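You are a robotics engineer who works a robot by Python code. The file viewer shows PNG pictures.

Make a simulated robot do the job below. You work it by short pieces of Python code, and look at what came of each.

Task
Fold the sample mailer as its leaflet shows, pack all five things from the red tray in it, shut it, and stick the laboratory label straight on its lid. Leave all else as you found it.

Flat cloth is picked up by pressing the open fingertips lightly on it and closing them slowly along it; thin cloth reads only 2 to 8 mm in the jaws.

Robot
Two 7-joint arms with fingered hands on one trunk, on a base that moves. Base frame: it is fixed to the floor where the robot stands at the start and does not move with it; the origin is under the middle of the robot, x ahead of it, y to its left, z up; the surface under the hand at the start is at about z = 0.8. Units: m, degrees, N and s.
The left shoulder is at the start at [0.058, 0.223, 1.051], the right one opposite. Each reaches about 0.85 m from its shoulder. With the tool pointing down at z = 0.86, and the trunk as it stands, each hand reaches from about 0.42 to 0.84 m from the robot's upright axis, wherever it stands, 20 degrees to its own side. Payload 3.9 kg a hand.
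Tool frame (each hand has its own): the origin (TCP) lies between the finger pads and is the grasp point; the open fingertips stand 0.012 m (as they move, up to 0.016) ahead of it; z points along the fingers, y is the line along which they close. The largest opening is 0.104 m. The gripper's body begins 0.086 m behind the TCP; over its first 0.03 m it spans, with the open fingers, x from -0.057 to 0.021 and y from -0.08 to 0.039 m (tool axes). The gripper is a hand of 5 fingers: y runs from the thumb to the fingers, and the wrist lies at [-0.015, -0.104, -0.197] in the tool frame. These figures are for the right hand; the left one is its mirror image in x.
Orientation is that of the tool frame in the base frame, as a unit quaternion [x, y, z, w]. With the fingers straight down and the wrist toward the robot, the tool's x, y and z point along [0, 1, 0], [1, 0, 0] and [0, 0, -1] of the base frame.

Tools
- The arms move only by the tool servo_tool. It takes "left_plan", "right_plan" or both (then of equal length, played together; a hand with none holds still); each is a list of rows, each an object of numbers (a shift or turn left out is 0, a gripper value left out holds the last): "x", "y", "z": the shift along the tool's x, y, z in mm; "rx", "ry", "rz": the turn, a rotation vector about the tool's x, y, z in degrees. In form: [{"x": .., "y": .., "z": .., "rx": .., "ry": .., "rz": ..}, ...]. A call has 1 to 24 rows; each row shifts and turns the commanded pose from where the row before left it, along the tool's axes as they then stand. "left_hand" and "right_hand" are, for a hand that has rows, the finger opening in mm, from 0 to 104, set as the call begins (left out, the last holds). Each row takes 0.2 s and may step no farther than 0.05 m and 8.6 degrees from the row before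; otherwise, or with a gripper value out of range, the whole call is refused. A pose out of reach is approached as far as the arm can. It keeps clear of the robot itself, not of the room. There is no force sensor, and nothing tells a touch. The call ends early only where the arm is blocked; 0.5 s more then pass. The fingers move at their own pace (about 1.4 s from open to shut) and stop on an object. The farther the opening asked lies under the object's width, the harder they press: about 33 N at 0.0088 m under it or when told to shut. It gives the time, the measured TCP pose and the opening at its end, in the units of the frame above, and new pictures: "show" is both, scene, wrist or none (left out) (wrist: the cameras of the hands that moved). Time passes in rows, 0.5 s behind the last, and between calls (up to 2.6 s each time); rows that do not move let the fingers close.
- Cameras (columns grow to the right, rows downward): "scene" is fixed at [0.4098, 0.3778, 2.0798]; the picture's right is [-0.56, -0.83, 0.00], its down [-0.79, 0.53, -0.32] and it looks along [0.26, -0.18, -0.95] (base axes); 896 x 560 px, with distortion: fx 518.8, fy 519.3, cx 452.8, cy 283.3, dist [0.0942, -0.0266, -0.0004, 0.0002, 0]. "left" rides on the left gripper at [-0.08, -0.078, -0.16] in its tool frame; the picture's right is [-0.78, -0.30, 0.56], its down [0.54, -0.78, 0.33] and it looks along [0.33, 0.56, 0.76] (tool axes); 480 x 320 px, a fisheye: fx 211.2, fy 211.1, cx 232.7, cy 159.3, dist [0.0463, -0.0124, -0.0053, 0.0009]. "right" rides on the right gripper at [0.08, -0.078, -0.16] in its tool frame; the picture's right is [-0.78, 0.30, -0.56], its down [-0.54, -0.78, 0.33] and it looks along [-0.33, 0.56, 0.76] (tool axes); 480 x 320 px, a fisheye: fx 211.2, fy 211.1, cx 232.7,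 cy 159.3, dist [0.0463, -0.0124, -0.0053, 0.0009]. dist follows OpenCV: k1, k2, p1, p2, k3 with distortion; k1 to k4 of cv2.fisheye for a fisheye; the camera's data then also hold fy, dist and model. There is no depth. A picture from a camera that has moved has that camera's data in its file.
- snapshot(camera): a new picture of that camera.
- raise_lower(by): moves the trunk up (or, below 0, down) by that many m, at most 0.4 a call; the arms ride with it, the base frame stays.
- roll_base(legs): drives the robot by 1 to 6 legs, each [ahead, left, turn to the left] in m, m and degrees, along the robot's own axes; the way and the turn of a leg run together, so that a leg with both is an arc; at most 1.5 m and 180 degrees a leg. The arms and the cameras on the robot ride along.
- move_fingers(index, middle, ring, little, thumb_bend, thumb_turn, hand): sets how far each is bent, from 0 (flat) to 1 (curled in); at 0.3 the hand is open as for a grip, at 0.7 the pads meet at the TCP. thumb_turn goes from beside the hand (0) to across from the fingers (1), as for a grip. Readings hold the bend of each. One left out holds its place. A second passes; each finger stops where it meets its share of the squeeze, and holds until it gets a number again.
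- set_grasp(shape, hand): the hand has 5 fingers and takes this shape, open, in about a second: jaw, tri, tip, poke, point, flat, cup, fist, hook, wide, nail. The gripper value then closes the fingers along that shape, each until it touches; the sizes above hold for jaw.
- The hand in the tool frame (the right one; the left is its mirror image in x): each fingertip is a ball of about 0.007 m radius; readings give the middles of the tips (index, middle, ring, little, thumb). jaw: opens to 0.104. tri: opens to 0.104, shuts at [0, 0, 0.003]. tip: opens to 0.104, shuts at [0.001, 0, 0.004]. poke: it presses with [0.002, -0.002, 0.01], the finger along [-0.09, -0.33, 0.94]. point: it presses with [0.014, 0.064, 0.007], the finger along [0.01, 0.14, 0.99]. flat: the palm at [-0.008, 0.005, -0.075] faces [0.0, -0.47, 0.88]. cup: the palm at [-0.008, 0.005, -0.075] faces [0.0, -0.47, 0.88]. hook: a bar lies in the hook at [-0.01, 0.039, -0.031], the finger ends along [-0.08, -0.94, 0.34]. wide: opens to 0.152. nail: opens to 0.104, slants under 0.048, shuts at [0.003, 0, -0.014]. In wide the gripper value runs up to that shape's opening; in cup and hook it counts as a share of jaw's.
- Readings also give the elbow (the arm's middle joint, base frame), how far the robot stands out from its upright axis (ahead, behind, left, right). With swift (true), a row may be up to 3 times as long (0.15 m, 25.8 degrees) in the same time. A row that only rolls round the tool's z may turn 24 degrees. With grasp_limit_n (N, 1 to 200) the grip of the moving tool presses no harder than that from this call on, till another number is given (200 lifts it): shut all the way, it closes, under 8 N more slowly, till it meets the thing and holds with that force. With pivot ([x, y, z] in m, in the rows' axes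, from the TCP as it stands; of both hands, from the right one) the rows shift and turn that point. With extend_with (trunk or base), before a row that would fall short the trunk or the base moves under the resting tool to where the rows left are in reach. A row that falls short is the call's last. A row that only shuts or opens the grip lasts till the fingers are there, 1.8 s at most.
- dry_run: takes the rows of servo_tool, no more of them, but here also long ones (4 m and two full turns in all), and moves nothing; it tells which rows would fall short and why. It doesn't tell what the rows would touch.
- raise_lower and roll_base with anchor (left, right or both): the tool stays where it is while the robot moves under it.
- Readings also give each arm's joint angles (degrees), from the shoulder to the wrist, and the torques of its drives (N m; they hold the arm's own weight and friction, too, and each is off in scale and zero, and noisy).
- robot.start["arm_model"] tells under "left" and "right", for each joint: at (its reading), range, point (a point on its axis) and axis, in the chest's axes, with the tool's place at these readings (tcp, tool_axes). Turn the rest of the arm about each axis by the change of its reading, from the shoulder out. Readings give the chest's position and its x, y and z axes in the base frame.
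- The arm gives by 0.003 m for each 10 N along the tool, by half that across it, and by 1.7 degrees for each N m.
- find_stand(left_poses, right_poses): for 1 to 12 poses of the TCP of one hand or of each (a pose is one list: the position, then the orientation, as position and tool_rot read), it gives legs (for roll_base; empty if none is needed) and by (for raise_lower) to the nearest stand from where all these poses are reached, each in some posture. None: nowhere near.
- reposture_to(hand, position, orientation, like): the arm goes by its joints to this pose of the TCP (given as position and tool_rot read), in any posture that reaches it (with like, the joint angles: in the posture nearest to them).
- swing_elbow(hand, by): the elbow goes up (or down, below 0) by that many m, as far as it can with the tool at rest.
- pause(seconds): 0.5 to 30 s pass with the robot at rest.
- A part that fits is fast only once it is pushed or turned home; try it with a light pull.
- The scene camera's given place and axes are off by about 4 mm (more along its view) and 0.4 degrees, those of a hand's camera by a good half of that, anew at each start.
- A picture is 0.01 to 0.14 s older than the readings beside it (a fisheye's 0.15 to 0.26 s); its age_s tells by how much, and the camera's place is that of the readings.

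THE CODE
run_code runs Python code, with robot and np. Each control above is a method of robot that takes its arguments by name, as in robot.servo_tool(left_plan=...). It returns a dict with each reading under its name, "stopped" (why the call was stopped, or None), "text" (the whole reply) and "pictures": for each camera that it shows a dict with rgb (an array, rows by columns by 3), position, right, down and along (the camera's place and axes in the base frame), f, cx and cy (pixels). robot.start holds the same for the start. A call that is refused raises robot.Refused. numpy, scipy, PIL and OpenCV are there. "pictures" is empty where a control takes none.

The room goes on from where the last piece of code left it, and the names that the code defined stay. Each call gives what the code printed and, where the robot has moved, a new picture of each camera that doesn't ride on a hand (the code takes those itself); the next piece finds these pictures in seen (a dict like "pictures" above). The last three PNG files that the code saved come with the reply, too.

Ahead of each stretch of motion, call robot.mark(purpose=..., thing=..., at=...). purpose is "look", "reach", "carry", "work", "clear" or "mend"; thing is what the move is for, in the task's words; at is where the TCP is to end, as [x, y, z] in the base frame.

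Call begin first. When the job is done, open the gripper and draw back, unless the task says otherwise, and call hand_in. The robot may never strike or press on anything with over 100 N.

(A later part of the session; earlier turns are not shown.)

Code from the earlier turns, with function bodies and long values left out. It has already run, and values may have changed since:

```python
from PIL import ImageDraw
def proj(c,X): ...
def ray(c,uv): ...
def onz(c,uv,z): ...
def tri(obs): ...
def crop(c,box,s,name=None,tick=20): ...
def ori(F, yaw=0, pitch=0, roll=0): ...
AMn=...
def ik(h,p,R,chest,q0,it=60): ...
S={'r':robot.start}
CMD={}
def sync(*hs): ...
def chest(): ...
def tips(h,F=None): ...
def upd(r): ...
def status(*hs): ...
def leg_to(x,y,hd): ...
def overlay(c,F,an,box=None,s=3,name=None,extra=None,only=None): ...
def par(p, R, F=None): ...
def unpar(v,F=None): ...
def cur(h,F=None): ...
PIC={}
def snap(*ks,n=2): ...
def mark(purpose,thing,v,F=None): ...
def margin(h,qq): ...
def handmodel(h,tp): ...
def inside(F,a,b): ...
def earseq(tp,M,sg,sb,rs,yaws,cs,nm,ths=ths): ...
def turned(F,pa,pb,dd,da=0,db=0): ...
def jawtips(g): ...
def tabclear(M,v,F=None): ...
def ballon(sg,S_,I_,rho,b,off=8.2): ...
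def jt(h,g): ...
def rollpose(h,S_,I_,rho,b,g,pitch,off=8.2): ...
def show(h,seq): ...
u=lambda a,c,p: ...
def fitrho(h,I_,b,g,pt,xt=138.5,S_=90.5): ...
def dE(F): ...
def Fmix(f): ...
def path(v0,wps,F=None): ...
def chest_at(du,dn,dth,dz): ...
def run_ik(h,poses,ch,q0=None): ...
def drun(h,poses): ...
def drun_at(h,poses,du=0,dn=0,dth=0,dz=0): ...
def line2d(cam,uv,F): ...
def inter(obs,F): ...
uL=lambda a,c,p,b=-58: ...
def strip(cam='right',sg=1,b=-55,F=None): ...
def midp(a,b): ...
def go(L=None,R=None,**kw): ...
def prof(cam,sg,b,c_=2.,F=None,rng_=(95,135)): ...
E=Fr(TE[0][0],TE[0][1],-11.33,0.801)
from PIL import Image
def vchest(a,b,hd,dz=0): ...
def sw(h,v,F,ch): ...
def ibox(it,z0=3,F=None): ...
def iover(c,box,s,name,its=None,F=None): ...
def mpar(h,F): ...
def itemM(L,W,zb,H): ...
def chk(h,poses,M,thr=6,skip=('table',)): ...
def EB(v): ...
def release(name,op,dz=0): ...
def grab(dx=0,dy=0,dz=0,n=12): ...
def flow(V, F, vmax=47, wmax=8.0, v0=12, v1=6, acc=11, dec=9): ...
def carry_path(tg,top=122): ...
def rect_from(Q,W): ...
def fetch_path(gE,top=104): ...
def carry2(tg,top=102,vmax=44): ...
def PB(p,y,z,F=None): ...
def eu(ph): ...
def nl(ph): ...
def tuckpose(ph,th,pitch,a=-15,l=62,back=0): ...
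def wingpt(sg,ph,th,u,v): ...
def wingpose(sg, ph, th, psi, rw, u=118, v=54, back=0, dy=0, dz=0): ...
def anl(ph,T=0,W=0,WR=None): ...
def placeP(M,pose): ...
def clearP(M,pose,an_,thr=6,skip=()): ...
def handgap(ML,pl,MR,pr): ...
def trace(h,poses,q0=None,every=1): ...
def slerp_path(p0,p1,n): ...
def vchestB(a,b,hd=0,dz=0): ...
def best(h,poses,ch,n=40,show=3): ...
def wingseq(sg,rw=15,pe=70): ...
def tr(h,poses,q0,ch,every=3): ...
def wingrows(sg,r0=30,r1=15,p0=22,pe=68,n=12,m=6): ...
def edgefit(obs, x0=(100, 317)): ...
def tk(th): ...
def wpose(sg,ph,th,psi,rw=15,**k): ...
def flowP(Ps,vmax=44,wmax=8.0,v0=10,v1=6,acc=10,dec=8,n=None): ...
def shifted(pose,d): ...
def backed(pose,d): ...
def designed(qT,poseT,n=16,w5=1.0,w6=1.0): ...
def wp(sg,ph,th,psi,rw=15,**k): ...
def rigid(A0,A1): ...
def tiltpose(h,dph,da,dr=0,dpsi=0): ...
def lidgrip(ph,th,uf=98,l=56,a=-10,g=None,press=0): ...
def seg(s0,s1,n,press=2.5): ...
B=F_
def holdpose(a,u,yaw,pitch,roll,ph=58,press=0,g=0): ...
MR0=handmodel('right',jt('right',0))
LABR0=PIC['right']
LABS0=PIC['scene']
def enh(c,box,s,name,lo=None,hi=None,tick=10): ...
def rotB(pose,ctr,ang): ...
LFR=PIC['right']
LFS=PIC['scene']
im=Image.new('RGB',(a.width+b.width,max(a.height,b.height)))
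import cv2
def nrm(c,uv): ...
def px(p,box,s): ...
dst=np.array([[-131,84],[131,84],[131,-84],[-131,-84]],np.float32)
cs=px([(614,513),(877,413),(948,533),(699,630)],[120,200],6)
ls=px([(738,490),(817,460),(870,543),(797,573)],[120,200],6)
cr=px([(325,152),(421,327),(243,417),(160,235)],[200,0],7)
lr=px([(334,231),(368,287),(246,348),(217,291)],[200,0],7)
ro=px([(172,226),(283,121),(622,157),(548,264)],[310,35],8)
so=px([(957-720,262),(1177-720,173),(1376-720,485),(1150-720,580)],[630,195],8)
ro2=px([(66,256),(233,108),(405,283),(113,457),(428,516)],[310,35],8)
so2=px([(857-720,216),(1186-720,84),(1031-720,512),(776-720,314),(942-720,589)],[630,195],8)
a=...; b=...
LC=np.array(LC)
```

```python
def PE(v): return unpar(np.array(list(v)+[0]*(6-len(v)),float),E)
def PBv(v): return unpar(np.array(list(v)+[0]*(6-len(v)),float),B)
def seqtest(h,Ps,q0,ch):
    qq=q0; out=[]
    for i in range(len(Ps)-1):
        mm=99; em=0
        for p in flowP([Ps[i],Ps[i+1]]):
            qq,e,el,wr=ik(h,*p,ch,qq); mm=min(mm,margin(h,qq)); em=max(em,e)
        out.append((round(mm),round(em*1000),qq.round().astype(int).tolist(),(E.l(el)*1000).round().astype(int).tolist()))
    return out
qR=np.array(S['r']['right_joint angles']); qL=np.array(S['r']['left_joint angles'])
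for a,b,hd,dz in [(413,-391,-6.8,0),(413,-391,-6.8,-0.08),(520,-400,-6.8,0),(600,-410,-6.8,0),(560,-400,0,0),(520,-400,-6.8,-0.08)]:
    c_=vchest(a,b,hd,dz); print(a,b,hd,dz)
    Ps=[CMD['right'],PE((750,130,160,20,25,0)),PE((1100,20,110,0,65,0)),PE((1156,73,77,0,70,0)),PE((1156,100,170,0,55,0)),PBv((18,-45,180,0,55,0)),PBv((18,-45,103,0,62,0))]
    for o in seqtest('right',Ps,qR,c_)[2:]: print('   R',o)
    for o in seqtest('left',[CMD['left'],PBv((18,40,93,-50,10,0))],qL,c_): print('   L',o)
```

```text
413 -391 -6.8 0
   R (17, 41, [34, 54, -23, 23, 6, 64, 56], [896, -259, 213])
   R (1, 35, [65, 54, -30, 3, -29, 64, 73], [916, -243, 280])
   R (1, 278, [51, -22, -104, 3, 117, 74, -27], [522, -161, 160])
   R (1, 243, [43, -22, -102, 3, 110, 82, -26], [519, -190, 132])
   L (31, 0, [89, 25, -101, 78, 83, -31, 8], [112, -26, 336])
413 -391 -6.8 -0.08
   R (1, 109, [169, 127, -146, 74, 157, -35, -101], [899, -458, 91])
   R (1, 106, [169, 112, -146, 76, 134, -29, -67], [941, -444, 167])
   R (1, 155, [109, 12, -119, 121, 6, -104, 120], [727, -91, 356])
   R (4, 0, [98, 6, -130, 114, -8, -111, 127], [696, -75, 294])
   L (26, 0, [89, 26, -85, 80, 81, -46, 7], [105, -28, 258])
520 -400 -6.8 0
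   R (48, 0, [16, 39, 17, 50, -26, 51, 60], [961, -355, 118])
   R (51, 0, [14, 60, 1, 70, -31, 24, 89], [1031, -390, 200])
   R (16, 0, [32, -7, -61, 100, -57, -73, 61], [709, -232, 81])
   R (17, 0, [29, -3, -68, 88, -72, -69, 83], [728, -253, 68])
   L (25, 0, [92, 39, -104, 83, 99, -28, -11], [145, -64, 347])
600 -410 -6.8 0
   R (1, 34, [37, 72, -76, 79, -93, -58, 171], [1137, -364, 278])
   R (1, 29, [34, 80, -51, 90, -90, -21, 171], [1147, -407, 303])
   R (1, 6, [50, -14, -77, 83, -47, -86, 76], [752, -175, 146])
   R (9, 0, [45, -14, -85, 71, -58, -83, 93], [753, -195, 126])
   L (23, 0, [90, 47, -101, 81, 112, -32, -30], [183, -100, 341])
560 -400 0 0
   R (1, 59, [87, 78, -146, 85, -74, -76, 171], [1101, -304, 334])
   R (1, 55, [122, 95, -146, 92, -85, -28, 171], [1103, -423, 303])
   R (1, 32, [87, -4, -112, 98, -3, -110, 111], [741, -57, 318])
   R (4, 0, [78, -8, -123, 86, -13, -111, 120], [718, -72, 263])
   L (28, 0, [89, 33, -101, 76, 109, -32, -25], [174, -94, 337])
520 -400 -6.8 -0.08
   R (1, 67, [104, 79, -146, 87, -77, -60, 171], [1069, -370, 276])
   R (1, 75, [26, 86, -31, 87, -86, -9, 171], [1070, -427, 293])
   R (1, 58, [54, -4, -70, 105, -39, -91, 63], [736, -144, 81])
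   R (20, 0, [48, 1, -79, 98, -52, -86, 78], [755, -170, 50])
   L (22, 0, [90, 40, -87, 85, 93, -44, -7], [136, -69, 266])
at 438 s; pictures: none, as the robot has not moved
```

```python
T100=jt('left',100); print(T100.round(1))
def lidpress(bc,pitch,T=T100,a=-0.4,yaw=-0.6):
    R=ori(B,yaw,pitch,0); off=B.R.T@R@T[0]
    return B.w(np.array([a,bc[0]-off[1],bc[1]-off[2]])/1000),R
pts=[((5,119.5),18),((0,117),18),((-3,113),18),((-6,107),18),((-8.5,101),18),((-10.5,95.5),18),((-11.5,91.5),18),((-12,89),18),((-12,88),18)]
PL=[lidpress(*p) for p in pts]
fr=[0,0.1,0.25,0.4,0.6,0.78,0.9,0.97,1]
PR=[shifted(CMD['right'],(0,-1.2*f,-2.5*f)) for f in fr]
ML100=handmodel('left',T100)
for p in PL: print(par(*p).round(1),handgap(ML100,p,MR0,CMD['right']),clearP(ML100,p,anl(90,90,90),8,skip=('lid','T','WL','WR')))
mark('work','sample mailer (press the lid shut)',par(*PL[-1]),B)
go(L=PL,R=PR,lh=100)
print(tips('right').round(1)); print(tips('left').round(1))
snap('scene','left','right')
overlay(PIC['left'],B,anl(90,90,90),(160,40,440,290),4,'l.png',only=['lid'])
crop(PIC['right'],(0,0,480,320),2,'r.png')
overlay(PIC['scene'],B,anl(90,90,90),(330,260,520,410),5,'s.png',only=['lid'])
```

```text
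[[ -6.   57.    4. ]
 [ 11.   57.    4. ]
 [ 28.   58.    0. ]
 [ 43.   58.  -18.7]
 [ -0.  -58.    2.5]]
[ -0.4 -50.4 105.7  -0.6  18.    0. ] 59 []
[ -0.4 -55.4 103.2  -0.6  18.    0. ] 63 []
[ -0.4 -58.4  99.2  -0.6  18.    0. ] 65 []
[ -0.4 -61.4  93.2  -0.6  18.    0. ] 68 []
[ -0.4 -63.9  87.2  -0.6  18.    0. ] 72 []
[ -0.4 -65.9  81.7  -0.6  18.    0. ] 74 []
[ -0.4 -66.9  77.7  -0.6  18.    0. ] 76 []
[ -0.4 -67.4  75.2  -0.6  18.    0. ] 77 []
[ -0.4 -67.4  74.2  -0.6  18.    0. ] 77 []
NOTE ["left joints allow a turn about the tool's z of: [80.0, -80.0]", "right joints allow a turn about the tool's z of: [130.0, -30.0]"]
t 440.7 base [0.1519, 0.4433, -18.1] chest [0.1361, 0.4493, 1.1609]
left tcp [ -2.1 -68.1  77.3] err [-1.7 -0.7  3.1] rot [-0.4  0.2  0.1] open 0.0963 jaw 
   q [75.2, 23.7, -95.3, 114.3, 14.6, -89.1, 94.5] tau [11.64, -1.77, 5.36, 2.89, -0.32, -0.17, 0.16] elb [-322. -236.  260.]
right tcp [44.7 75.5 94.8] err [-0.6  1.5  2.7] rot [-0.1 -0.1  0.1] open 0.0002 jaw 
   q [75.4, 17.8, -68.8, 58.8, 86.1, -55.8, -28.4] tau [18.28, -0.76, 5.78, 2.33, 0.35, 0.2, 0.15] elb [ 323. -228.  270.]
[[ 39.3  71.8  90.6]
 [ 48.   86.5  92.9]
 [ 55.  101.4  95.1]
 [ 62.4 115.1 107.2]
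 [ 45.   76.3  94.1]]
[[   5.1  -13.6   91.4]
 [ -11.8  -13.5   91.5]
 [ -28.4  -14.3   95.5]
 [ -43.9  -22.4  109.6]
 [  -2.5 -122.9   56.7]]
at 441 s; pictures: scene, l.png, r.png, s.png
```

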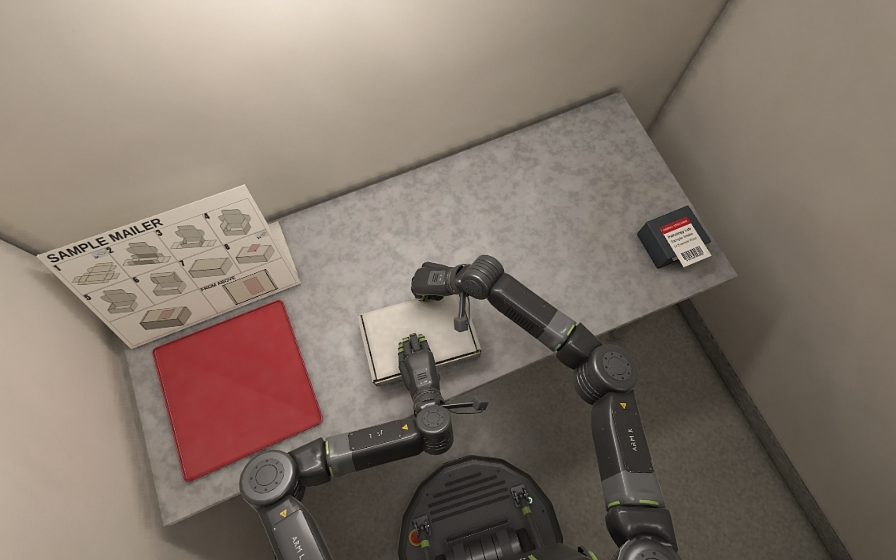

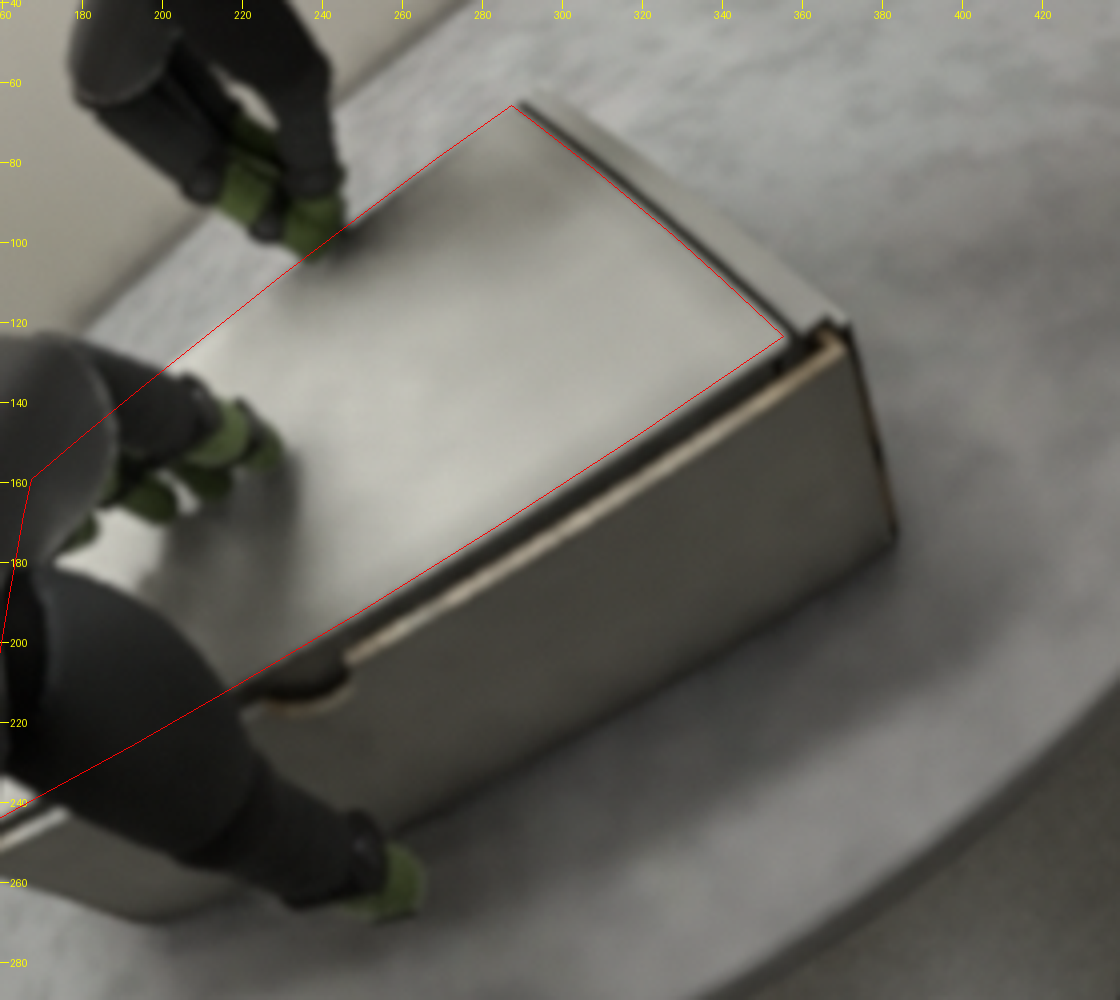

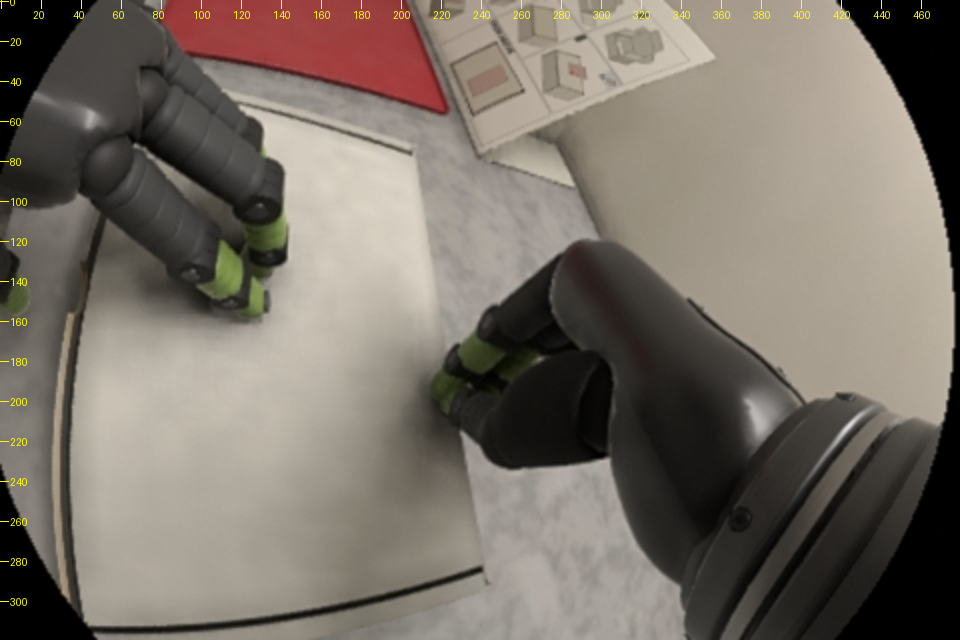

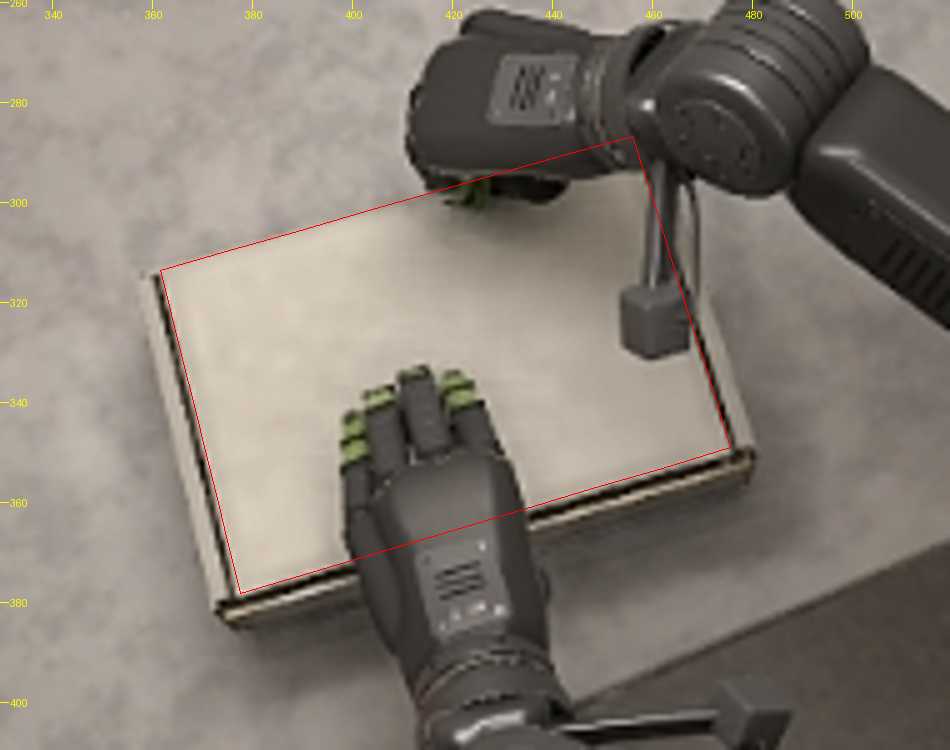

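```python
ch=chest(); qR=np.array(S['r']['right_joint angles']); qL=np.array(S['r']['left_joint angles'])
cR=cur('right',E); print(cR.round(1),cur('left').round(1))
VR=[cR,cR+[4,0,22,0,0,0],(600,215,150,42,12,0),(780,130,160,20,35,0),(960,45,120,5,62,0),(1049,19,82,0,75,0)]
PR=flow(VR,E,v0=8)
cL=cur('left')
VL=[cL+[0,0,-3,0,0,0],cL+[0,0,22,0,0,0],(-30,-60,140,-10,17,0),(-110,-20,168,-32,16,0),(-176,17,170,-50,15,0)]
PL=[shifted(CMD['left'],(0,0,-2)),shifted(CMD['left'],(0,0,-3))]+flow(VL,B,v0=6)
print(len(PR),len(PL)); tr('right',PR,qR,ch,3); tr('left',PL,qL,ch,4)
def tabclear(M,pose):
    W=np.vstack(list(placeP(M,pose).values())); X=E.l(B.w(W[:,:3]/1000))*1000
    d=np.where(X[:,1]>0,X[:,2],np.where(X[:,2]>0,np.hypot(X[:,1],X[:,2]),-X[:,1]))-W[:,3]; return round(d.min())
MR30=handmodel('right',jt('right',30))
print([tabclear(MR30,p) for p in PR]); print([clearP(MR30,p,anl(90,90,90),12,skip=('T','WL','WR')) and 1 for p in PR]); print([clearP(ML100,p,anl(90,90,90),8,skip=('T','WL','WR')) for p in PL])
drun('right',PR); drun('left',PL)
```

```text
[513.6 229.   92.1  53.5   5.    0. ] [ -0.4 -67.4  74.2  -0.6  18.    0. ]
18 14
  0 0 [ 76.  18. -69.  58.  87. -57. -29.] dq 1 m 41 elb [ 322. -228.  272.]
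  3 0 [ 76.  31. -66.  73.  85. -54. -18.] dq 8 m 54 elb [ 393. -255.  280.]
  6 0 [ 63.  57. -60.  95.  78. -34.  -3.] dq 9 m 49 elb [ 504. -364.  271.]
  9 0 [ 35.  78. -47. 104.  71.  -0.   6.] dq 14 m 40 elb [ 555. -480.  298.]
  12 0 [ 13.  84. -47.  91.  73.  43.   8.] dq 13 m 53 elb [ 562. -513.  314.]
  15 0 [ 13.  73. -48.  66.  64.  64.  19.] dq 8 m 51 elb [ 546. -503.  251.]
  17 0 [ 15.  68. -49.  57.  61.  68.  23.] dq 3 m 47 elb [ 537. -494.  230.]
  min margin 40
  0 0 [ 75.  23. -95. 113.  15. -88.  95.] dq 1 m 27 elb [-318. -237.  260.]
  4 0 [ 80.  27. -92. 117.  21. -87.  90.] dq 4 m 27 elb [-337. -237.  288.]
  8 0 [ 90.  52. -92. 112.  52. -43.  45.] dq 16 m 32 elb [-454. -312.  347.]
  12 0 [ 93.  55. -94.  92. 105. -35. -20.] dq 9 m 52 elb [-465. -325.  355.]
  13 0 [ 92.  55. -93.  91. 108. -37. -24.] dq 4 m 53 elb [-464. -324.  353.]
  min margin 24
[89, 107, 122, 133, 137, 138, 139, 138, 137, 131, 122, 110, 96, 83, 70, 59, 51, 48]
[1, [], [], [], [], [], [], [], [], [], [], [], [], [], [], 1, 1, 1]
[[('f0', 'lid', -5), ('f1', 'lid', -5), ('f2', 'lid', -1)], [('f0', 'lid', -6), ('f1', 'lid', -6), ('f2', 'lid', -2)], [('f0', 'lid', 1), ('f1', 'lid', 1), ('f2', 'lid', 5)], [], [], [], [], [], [], [], [], [], [], []]
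['every row is in reach']
['every row is in reach']
at 441 s; pictures: scene
```

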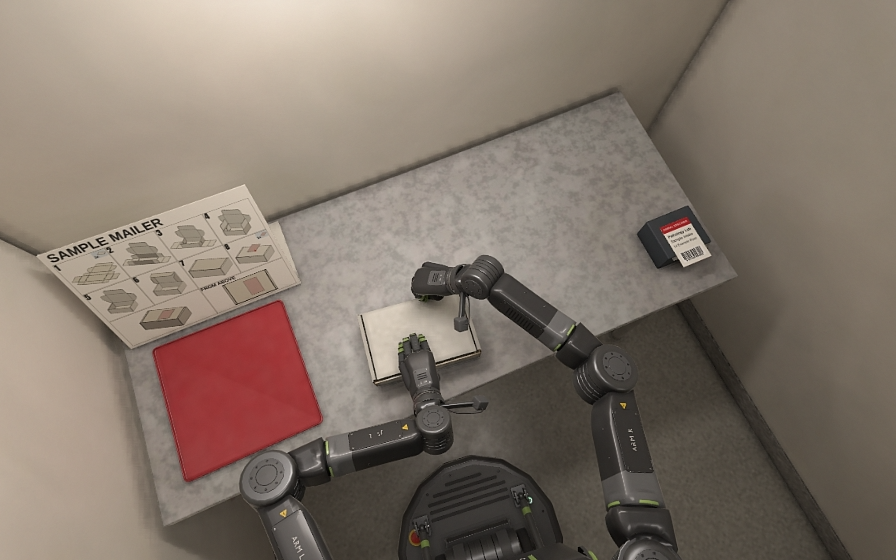

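```python
p0=CMD['left']; q0=CMD['right']
PL=[shifted(p0,(0,0,z)) for z in (-2,-3,-3)]
mark('work','sample mailer (press the lid home)',par(*PL[-1]),B)
go(L=PL,quiet=True); print(tips('left').round(1)); status('left'); snap('left'); LP=PIC['left']
PL=[shifted(p0,(0,b,z)) for b,z in ((0,2),(0,11),(0,23),(0,33))]; PR=[shifted(q0,(a,0,z)) for a,z in ((0,4),(1,12),(4,22),(10,32))]
mark('clear','sample mailer',par(*PL[-1]),B)
go(L=PL,R=PR)
snap('scene','left','right')
overlay(LP,B,anl(90,90,90),(160,40,440,290),4,'l0.png',only=['lid'])
overlay(PIC['left'],B,anl(90,90,90),(160,60,440,310),4,'l.png',only=['lid'])
overlay(PIC['scene'],B,anl(90,90,90),(330,260,520,410),5,'s.png',only=['lid'])
```

```text
NOTE ["left joints allow a turn about the tool's z of: [80.0, -80.0]"]
[[   5.4  -13.4   88.5]
 [ -11.5  -12.6   88.3]
 [ -27.6  -14.    91.6]
 [ -43.1  -22.   105.7]
 [  -2.  -122.7   52.8]]
t 441.5 base [0.1519, 0.4433, -18.1] chest [0.136, 0.4492, 1.1609]
left tcp [ -1.4 -67.9  73.4] err [-1.  -0.5  2.2] rot [-0.4  0.2  0.2] open 0.0966 jaw 
   q [74.9, 23.8, -95.5, 114.2, 14.3, -88.8, 94.6] tau [12.06, -0.55, 5.51, 2.42, -0.41, -0.4, 0.15] elb [-318. -238.  261.]
NOTE ["left joints allow a turn about the tool's z of: [80.0, -80.0]", "right joints allow a turn about the tool's z of: [140.0, -30.0]"]
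t 442.7 base [0.1519, 0.4433, -18.1] chest [0.1369, 0.4489, 1.16]
left tcp [ -1.5 -67.6 108.5] err [-1.1 -0.2  1.3] rot [-0.   0.2  0.1] open 0.0962 jaw 
   q [78.5, 24.1, -92.6, 116.6, 19.3, -91.5, 92.8] tau [14.0, -0.92, 6.78, 2.86, -0.91, -0.27, 0.13] elb [-322. -232.  279.]
right tcp [ 55.4  73.7 123.3] err [ 0.1 -0.3 -0.8] rot [-0.  -0.   0.1] open 0.0002 jaw 
   q [77.7, 19.6, -67.6, 61.1, 86.6, -59.0, -26.9] tau [20.39, 0.11, 7.61, 2.39, 0.38, 0.55, 0.11] elb [ 334. -227.  280.]
at 443 s; pictures: scene, l0.png, l.png, s.png
```

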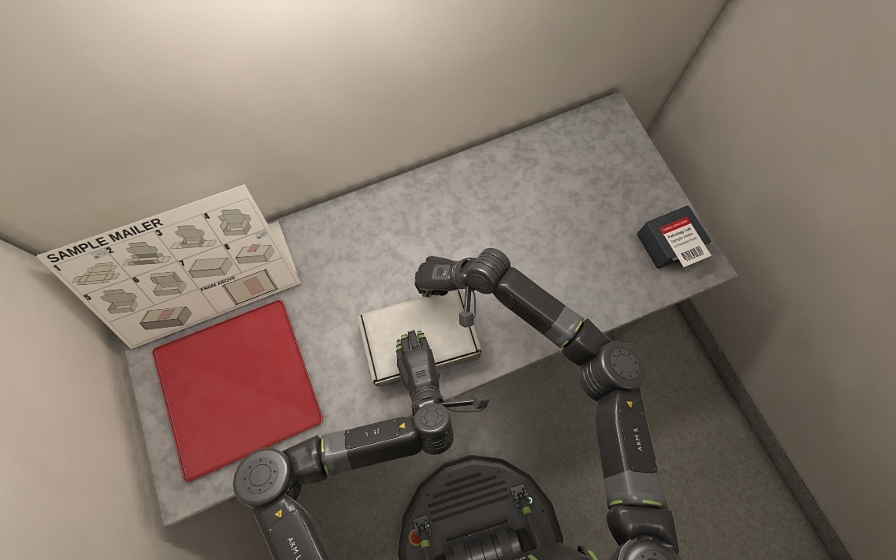

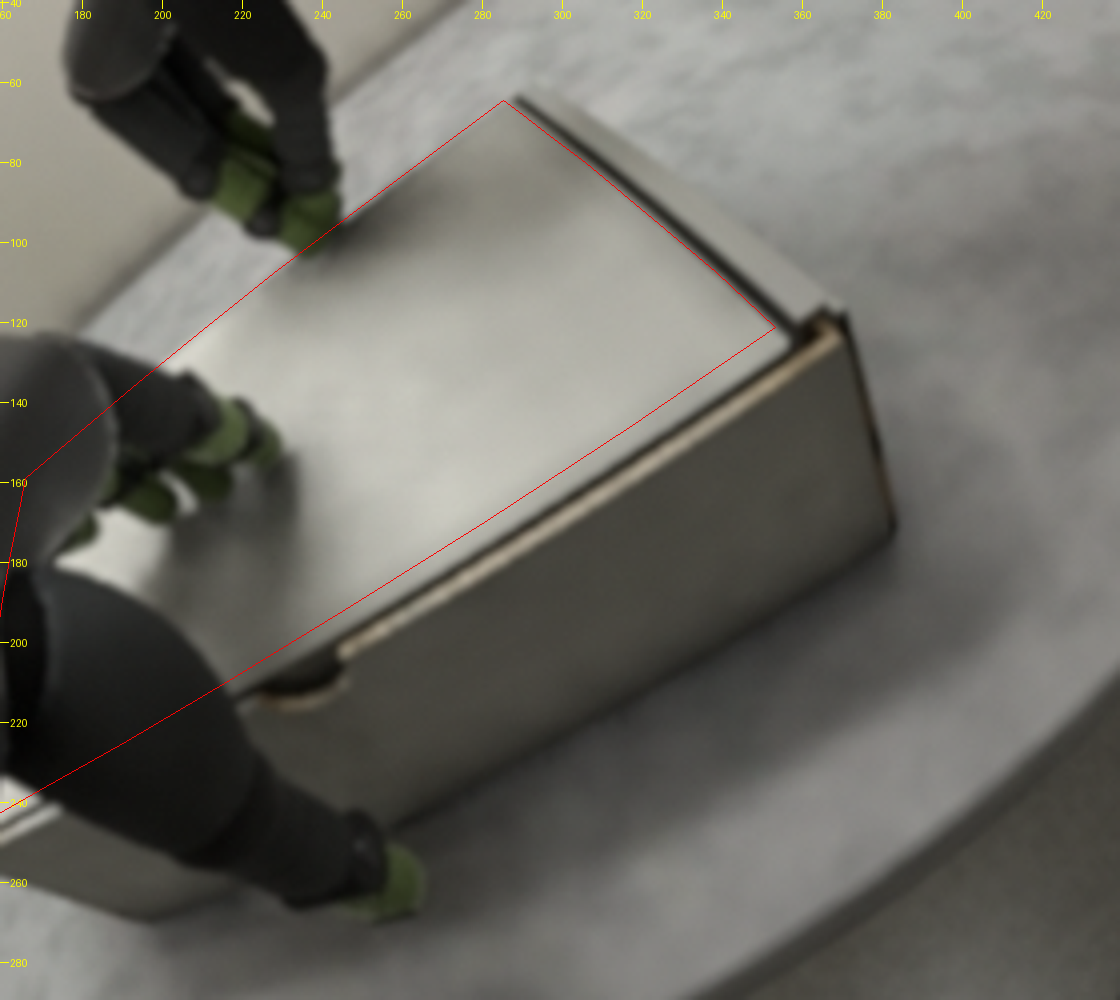

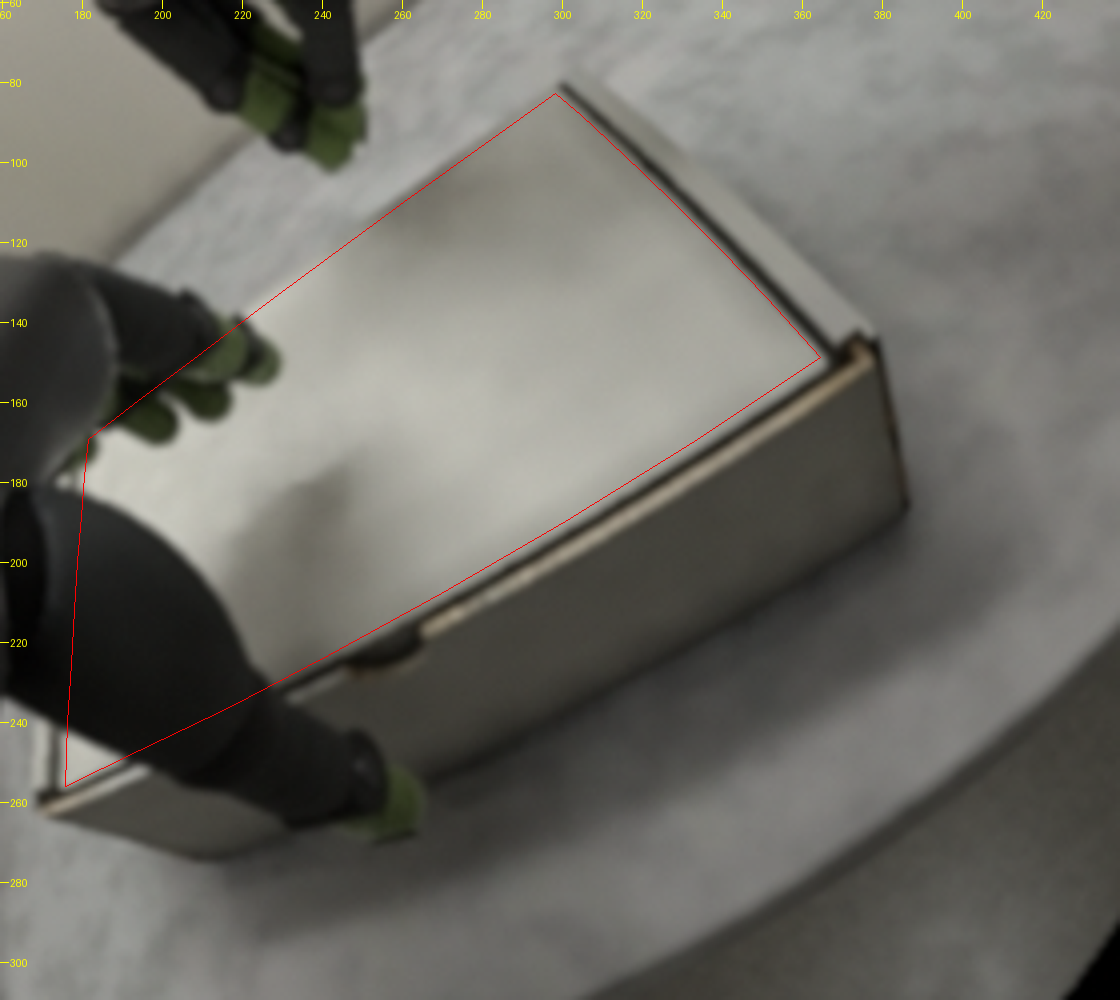

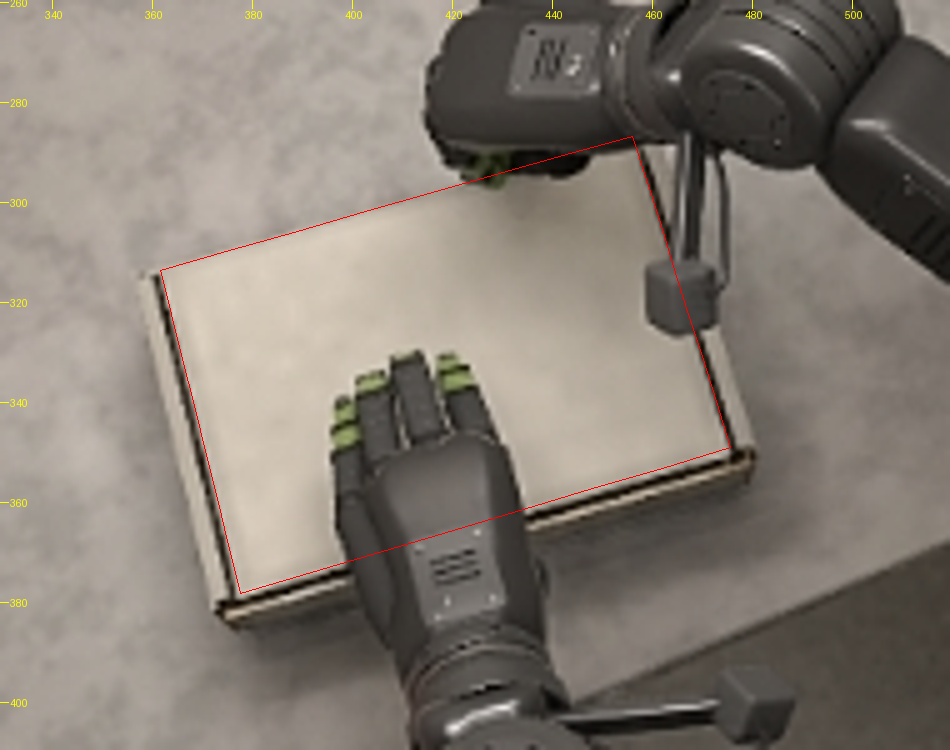

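```python
cR=cur('right',E); cL=cur('left')
VR=[cR,(600,215,150,42,12,0),(780,130,160,20,35,0),(960,45,120,5,62,0),(1049,19,82,0,75,0)]
PR=flow(VR,E,v0=12)
VL=[cL,(-20,-62,140,-6,17,0),(-100,-25,168,-30,16,0),(-176,17,170,-50,15,0)]
PL=flow(VL,B,v0=10,vmax=30)
print(len(PR),len(PL),[clearP(ML100,p,anl(90,90,90),8,skip=('T','WL','WR')) for p in PL[:5]])
mark('reach','laboratory label',(1049,19,82),E)
go(L=PL,R=PR,rh=30)
snap('scene','left','right',n=4); SB=PIC['scene']; LB=PIC['left']
overlay(PIC['scene'],B,anl(91,90,90),(330,260,520,410),5,'s.png',only=['lid'])
crop(PIC['left'],(0,0,480,320),2,'l.png'); crop(PIC['right'],(0,0,480,320),2,'r.png')
```

```text
17 10 [[], [], [], [], []]
NOTE ["left joints allow a turn about the tool's z of: [140.0, -10.0]", "right joints allow a turn about the tool's z of: [100.0, -220.0]"]
t 447.7 base [0.1519, 0.4433, -18.1] chest [0.1352, 0.447, 1.1594]
left tcp [-178.1   17.1  170.5] err [-2.1  0.1  0.5] rot [-0.3  0.2 -0. ] open 0.0962 jaw 
   q [90.8, 55.6, -90.8, 91.1, 107.0, -37.2, -23.4] tau [13.39, -1.38, 7.85, 1.35, 0.26, 0.74, 0.2] elb [-462. -327.  347.]
right tcp [599.1 -75.   80.6] err [-1.9 -0.9 -1.4] rot [-0.1  0.1 -0.2] open 0.0295 jaw 
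   q [1.7, 61.8, -19.8, 58.7, 42.4, 60.0, 28.5] tau [7.19, 14.92, 6.79, 1.52, 0.42, 0.83, 0.17] elb [ 524. -518.  195.]
at 448 s; pictures: scene, s.png, l.png, r.png
```

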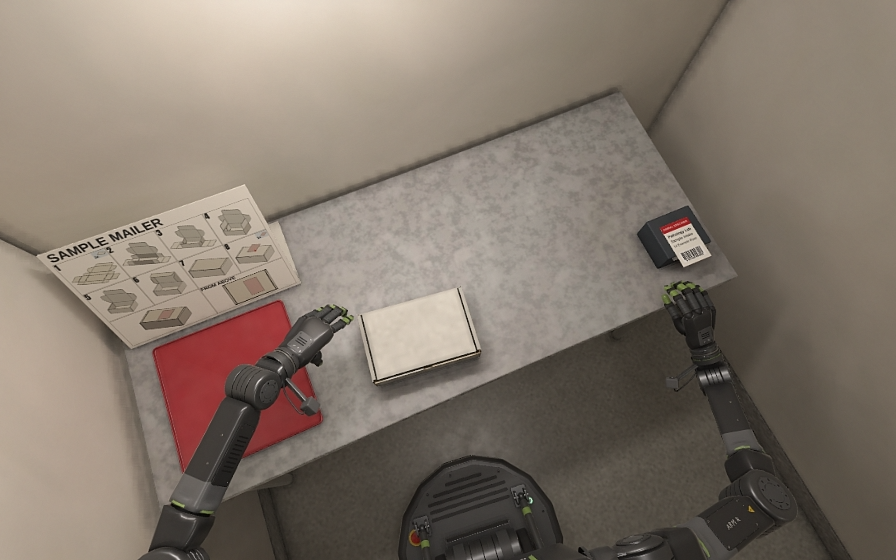

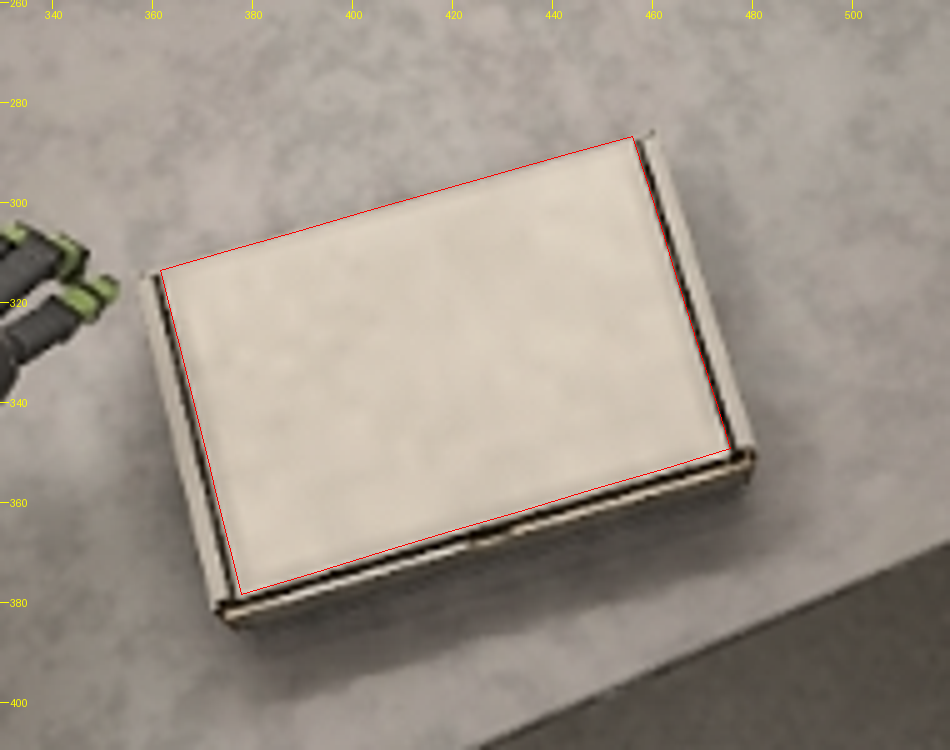

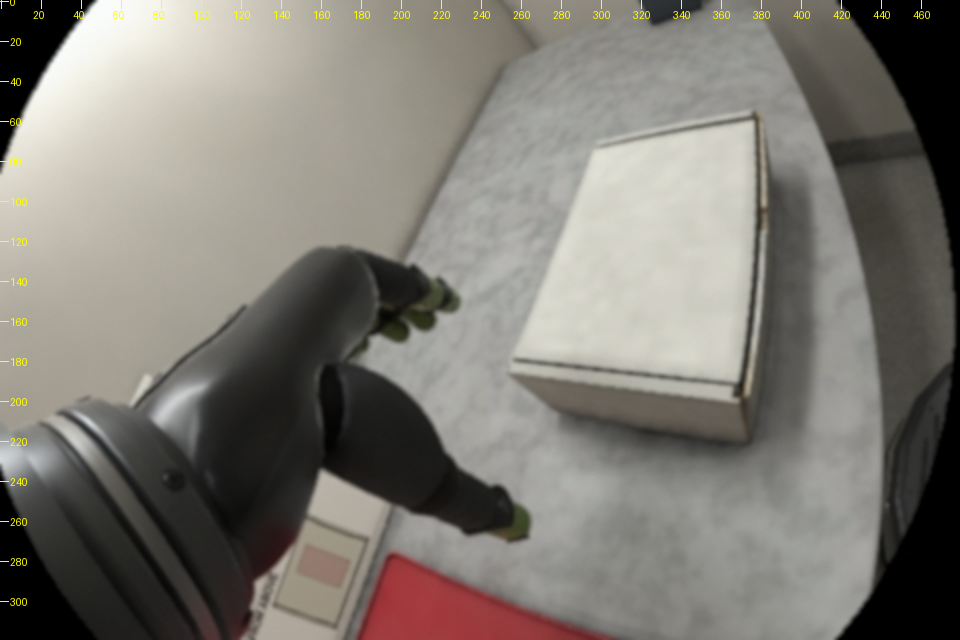

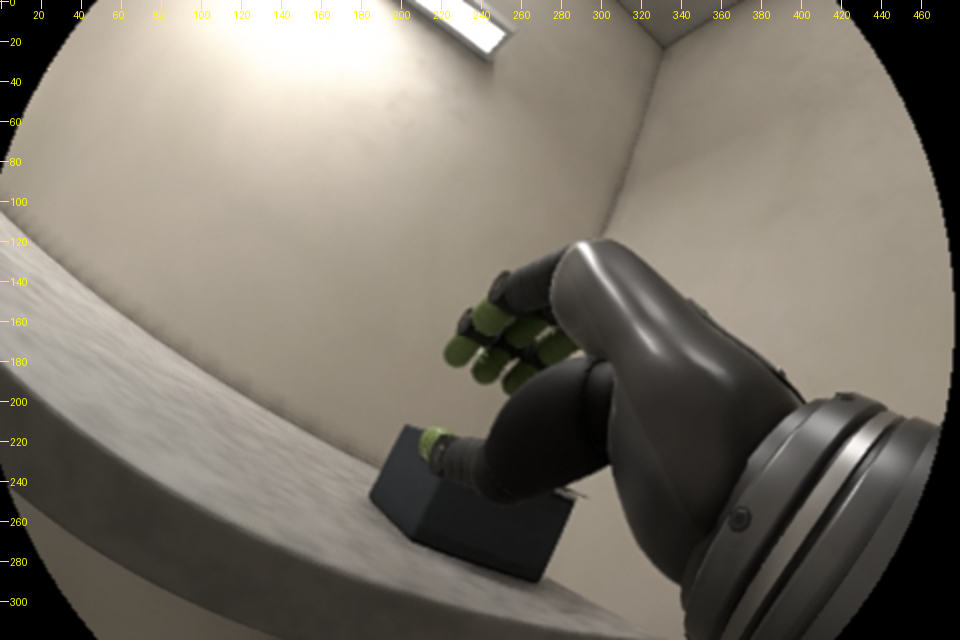

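```python
w=E.w([0.521,-0.398,0]); leg=leg_to(w[0],w[1],S['r']['robot x, y, heading'][2]); print(leg)
mark('reach','laboratory label',(1156,12,81),E)
r=robot.roll_base(legs=[leg]); upd(r); print(r['stopped']); sync('left'); sync('right'); status()
print(mpar('right',E).round(1),mpar('left',B).round(1),cur('right',E).round(1))
snap('scene','left','right',n=4); LABR1=PIC['right']; LABS1=PIC['scene']
crop(PIC['right'],(130,130,330,300),5,'r.png',tick=10); crop(PIC['left'],(0,0,480,320),2,'l.png')
```

```text
[0.006003011320527826, -0.10798842967812713, 0.0]
None
t 449.4 base [0.1214, 0.3396, -18.0] chest [0.1059, 0.3417, 1.1585]
left tcp [-67.8  22.7 170.8] err [0. 0. 0.] rot [0. 0. 0.] open 0.0962 jaw 
   q [90.7, 55.7, -90.8, 91.2, 107.0, -37.2, -23.4] tau [14.0, -0.76, 7.95, 1.56, 0.27, 0.73, 0.18] elb [-358. -328.  347.]
right tcp [709.  -69.9  81.6] err [0. 0. 0.] rot [0. 0. 0.] open 0.0295 jaw 
   q [1.7, 61.8, -19.7, 58.7, 42.5, 59.9, 28.6] tau [7.77, 13.89, 6.74, 1.44, 0.41, 0.88, 0.15] elb [ 631. -516.  193.]
[1156.7   10.9   81.6    0.    74.9    0.1] [-67.8  22.7 170.8 -49.9  15.3   0.3] [1156.7   10.9   81.6    0.    74.9    0.1]
at 449 s; pictures: scene, r.png, l.png
```

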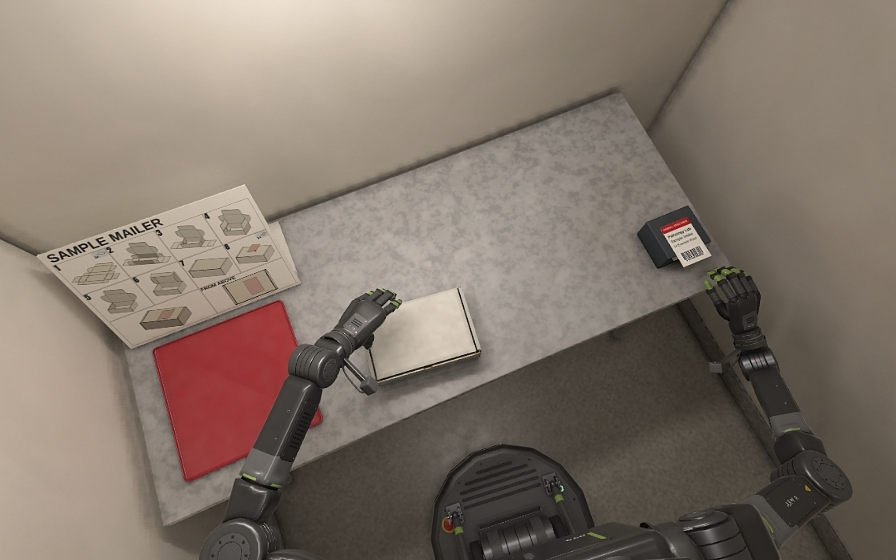

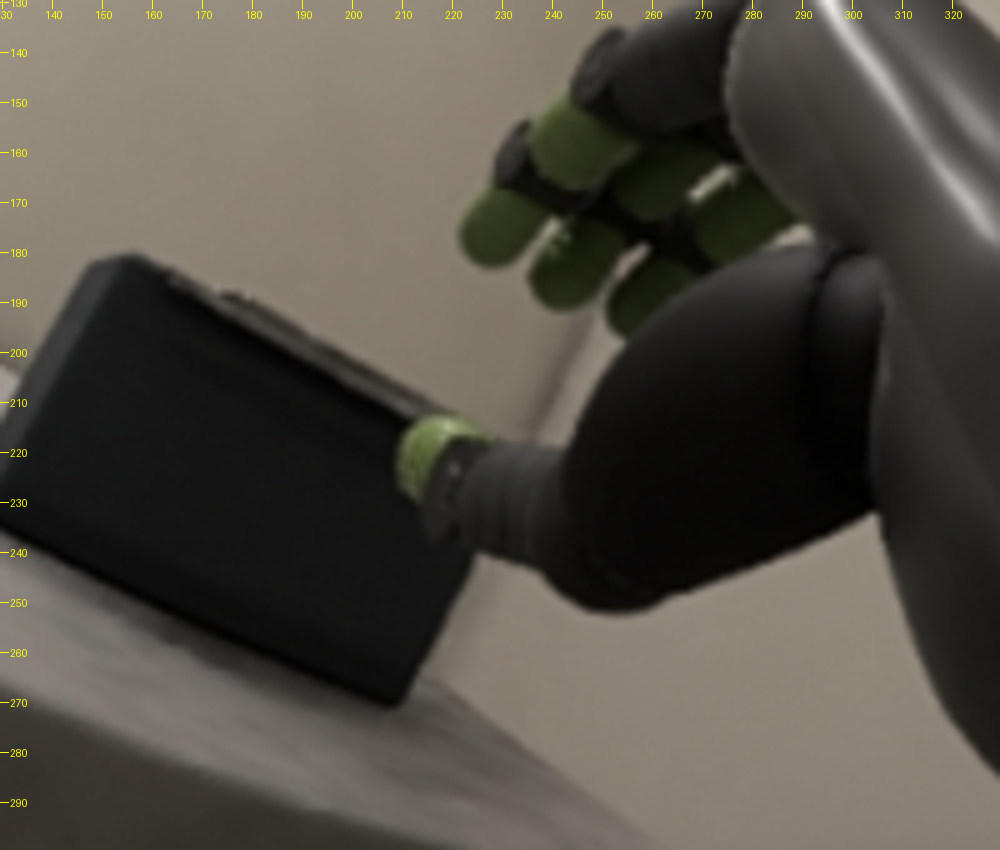

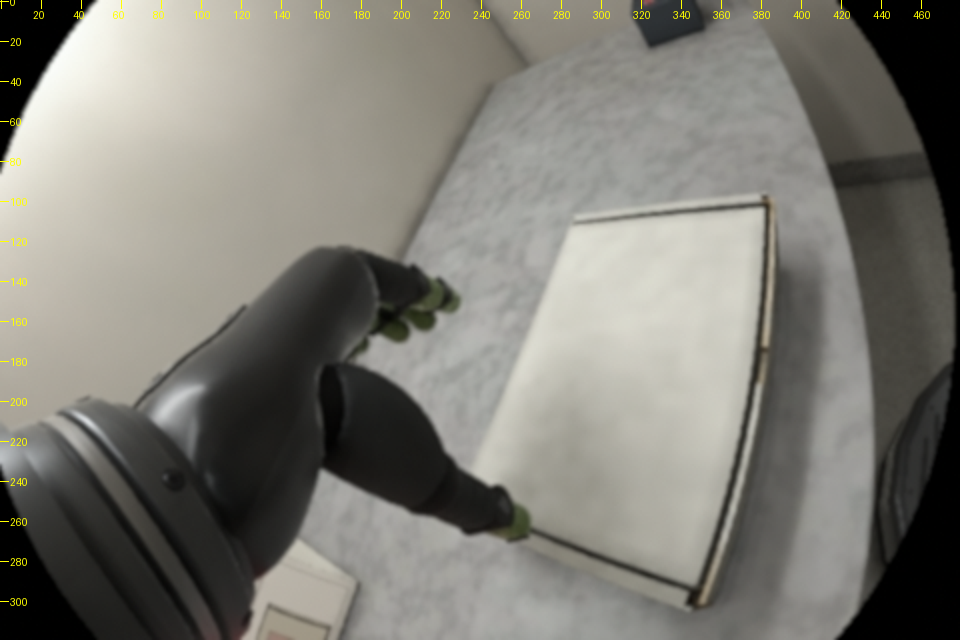

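```python
def polyover(c,polys,box,s,name,F=None,gain=1.0):
    F=F or E; im=crop({**c,'rgb':np.clip(255*(c['rgb']/255.)**(1/gain),0,255).astype(np.uint8)},box,s,tick=10); d=ImageDraw.Draw(im)
    for P_,col in polys:
        P_=np.array(P_,float)
        for i in range(len(P_)):
            L=np.linspace(P_[i],P_[(i+1)%len(P_)],6); d.line([tuple(x) for x in (proj(c,F.w(L/1000))-box[:2]+.5)*s],fill=col)
    if name: im.save(name)
    return im
lab=[(1118,175.5,77),(1194,175.5,77),(1194,61,77),(1118,61,77)]
disp=[(1097,94.5,76),(1213,94.5,76),(1213,94.5,0),(1097,94.5,0)]
polyover(LABR1,[],(140,165,240,235),10,'r0.png',gain=2.0)
polyover(LABR1,[(lab,(255,0,0)),(disp,(0,255,0))],(120,160,250,280),8,'r.png',gain=2.0)
print((E.l(LABR1['position'])*1000).round())
```

```text
[1077. -163.   49.]
at 449 s; pictures: r0.png, r.png
```

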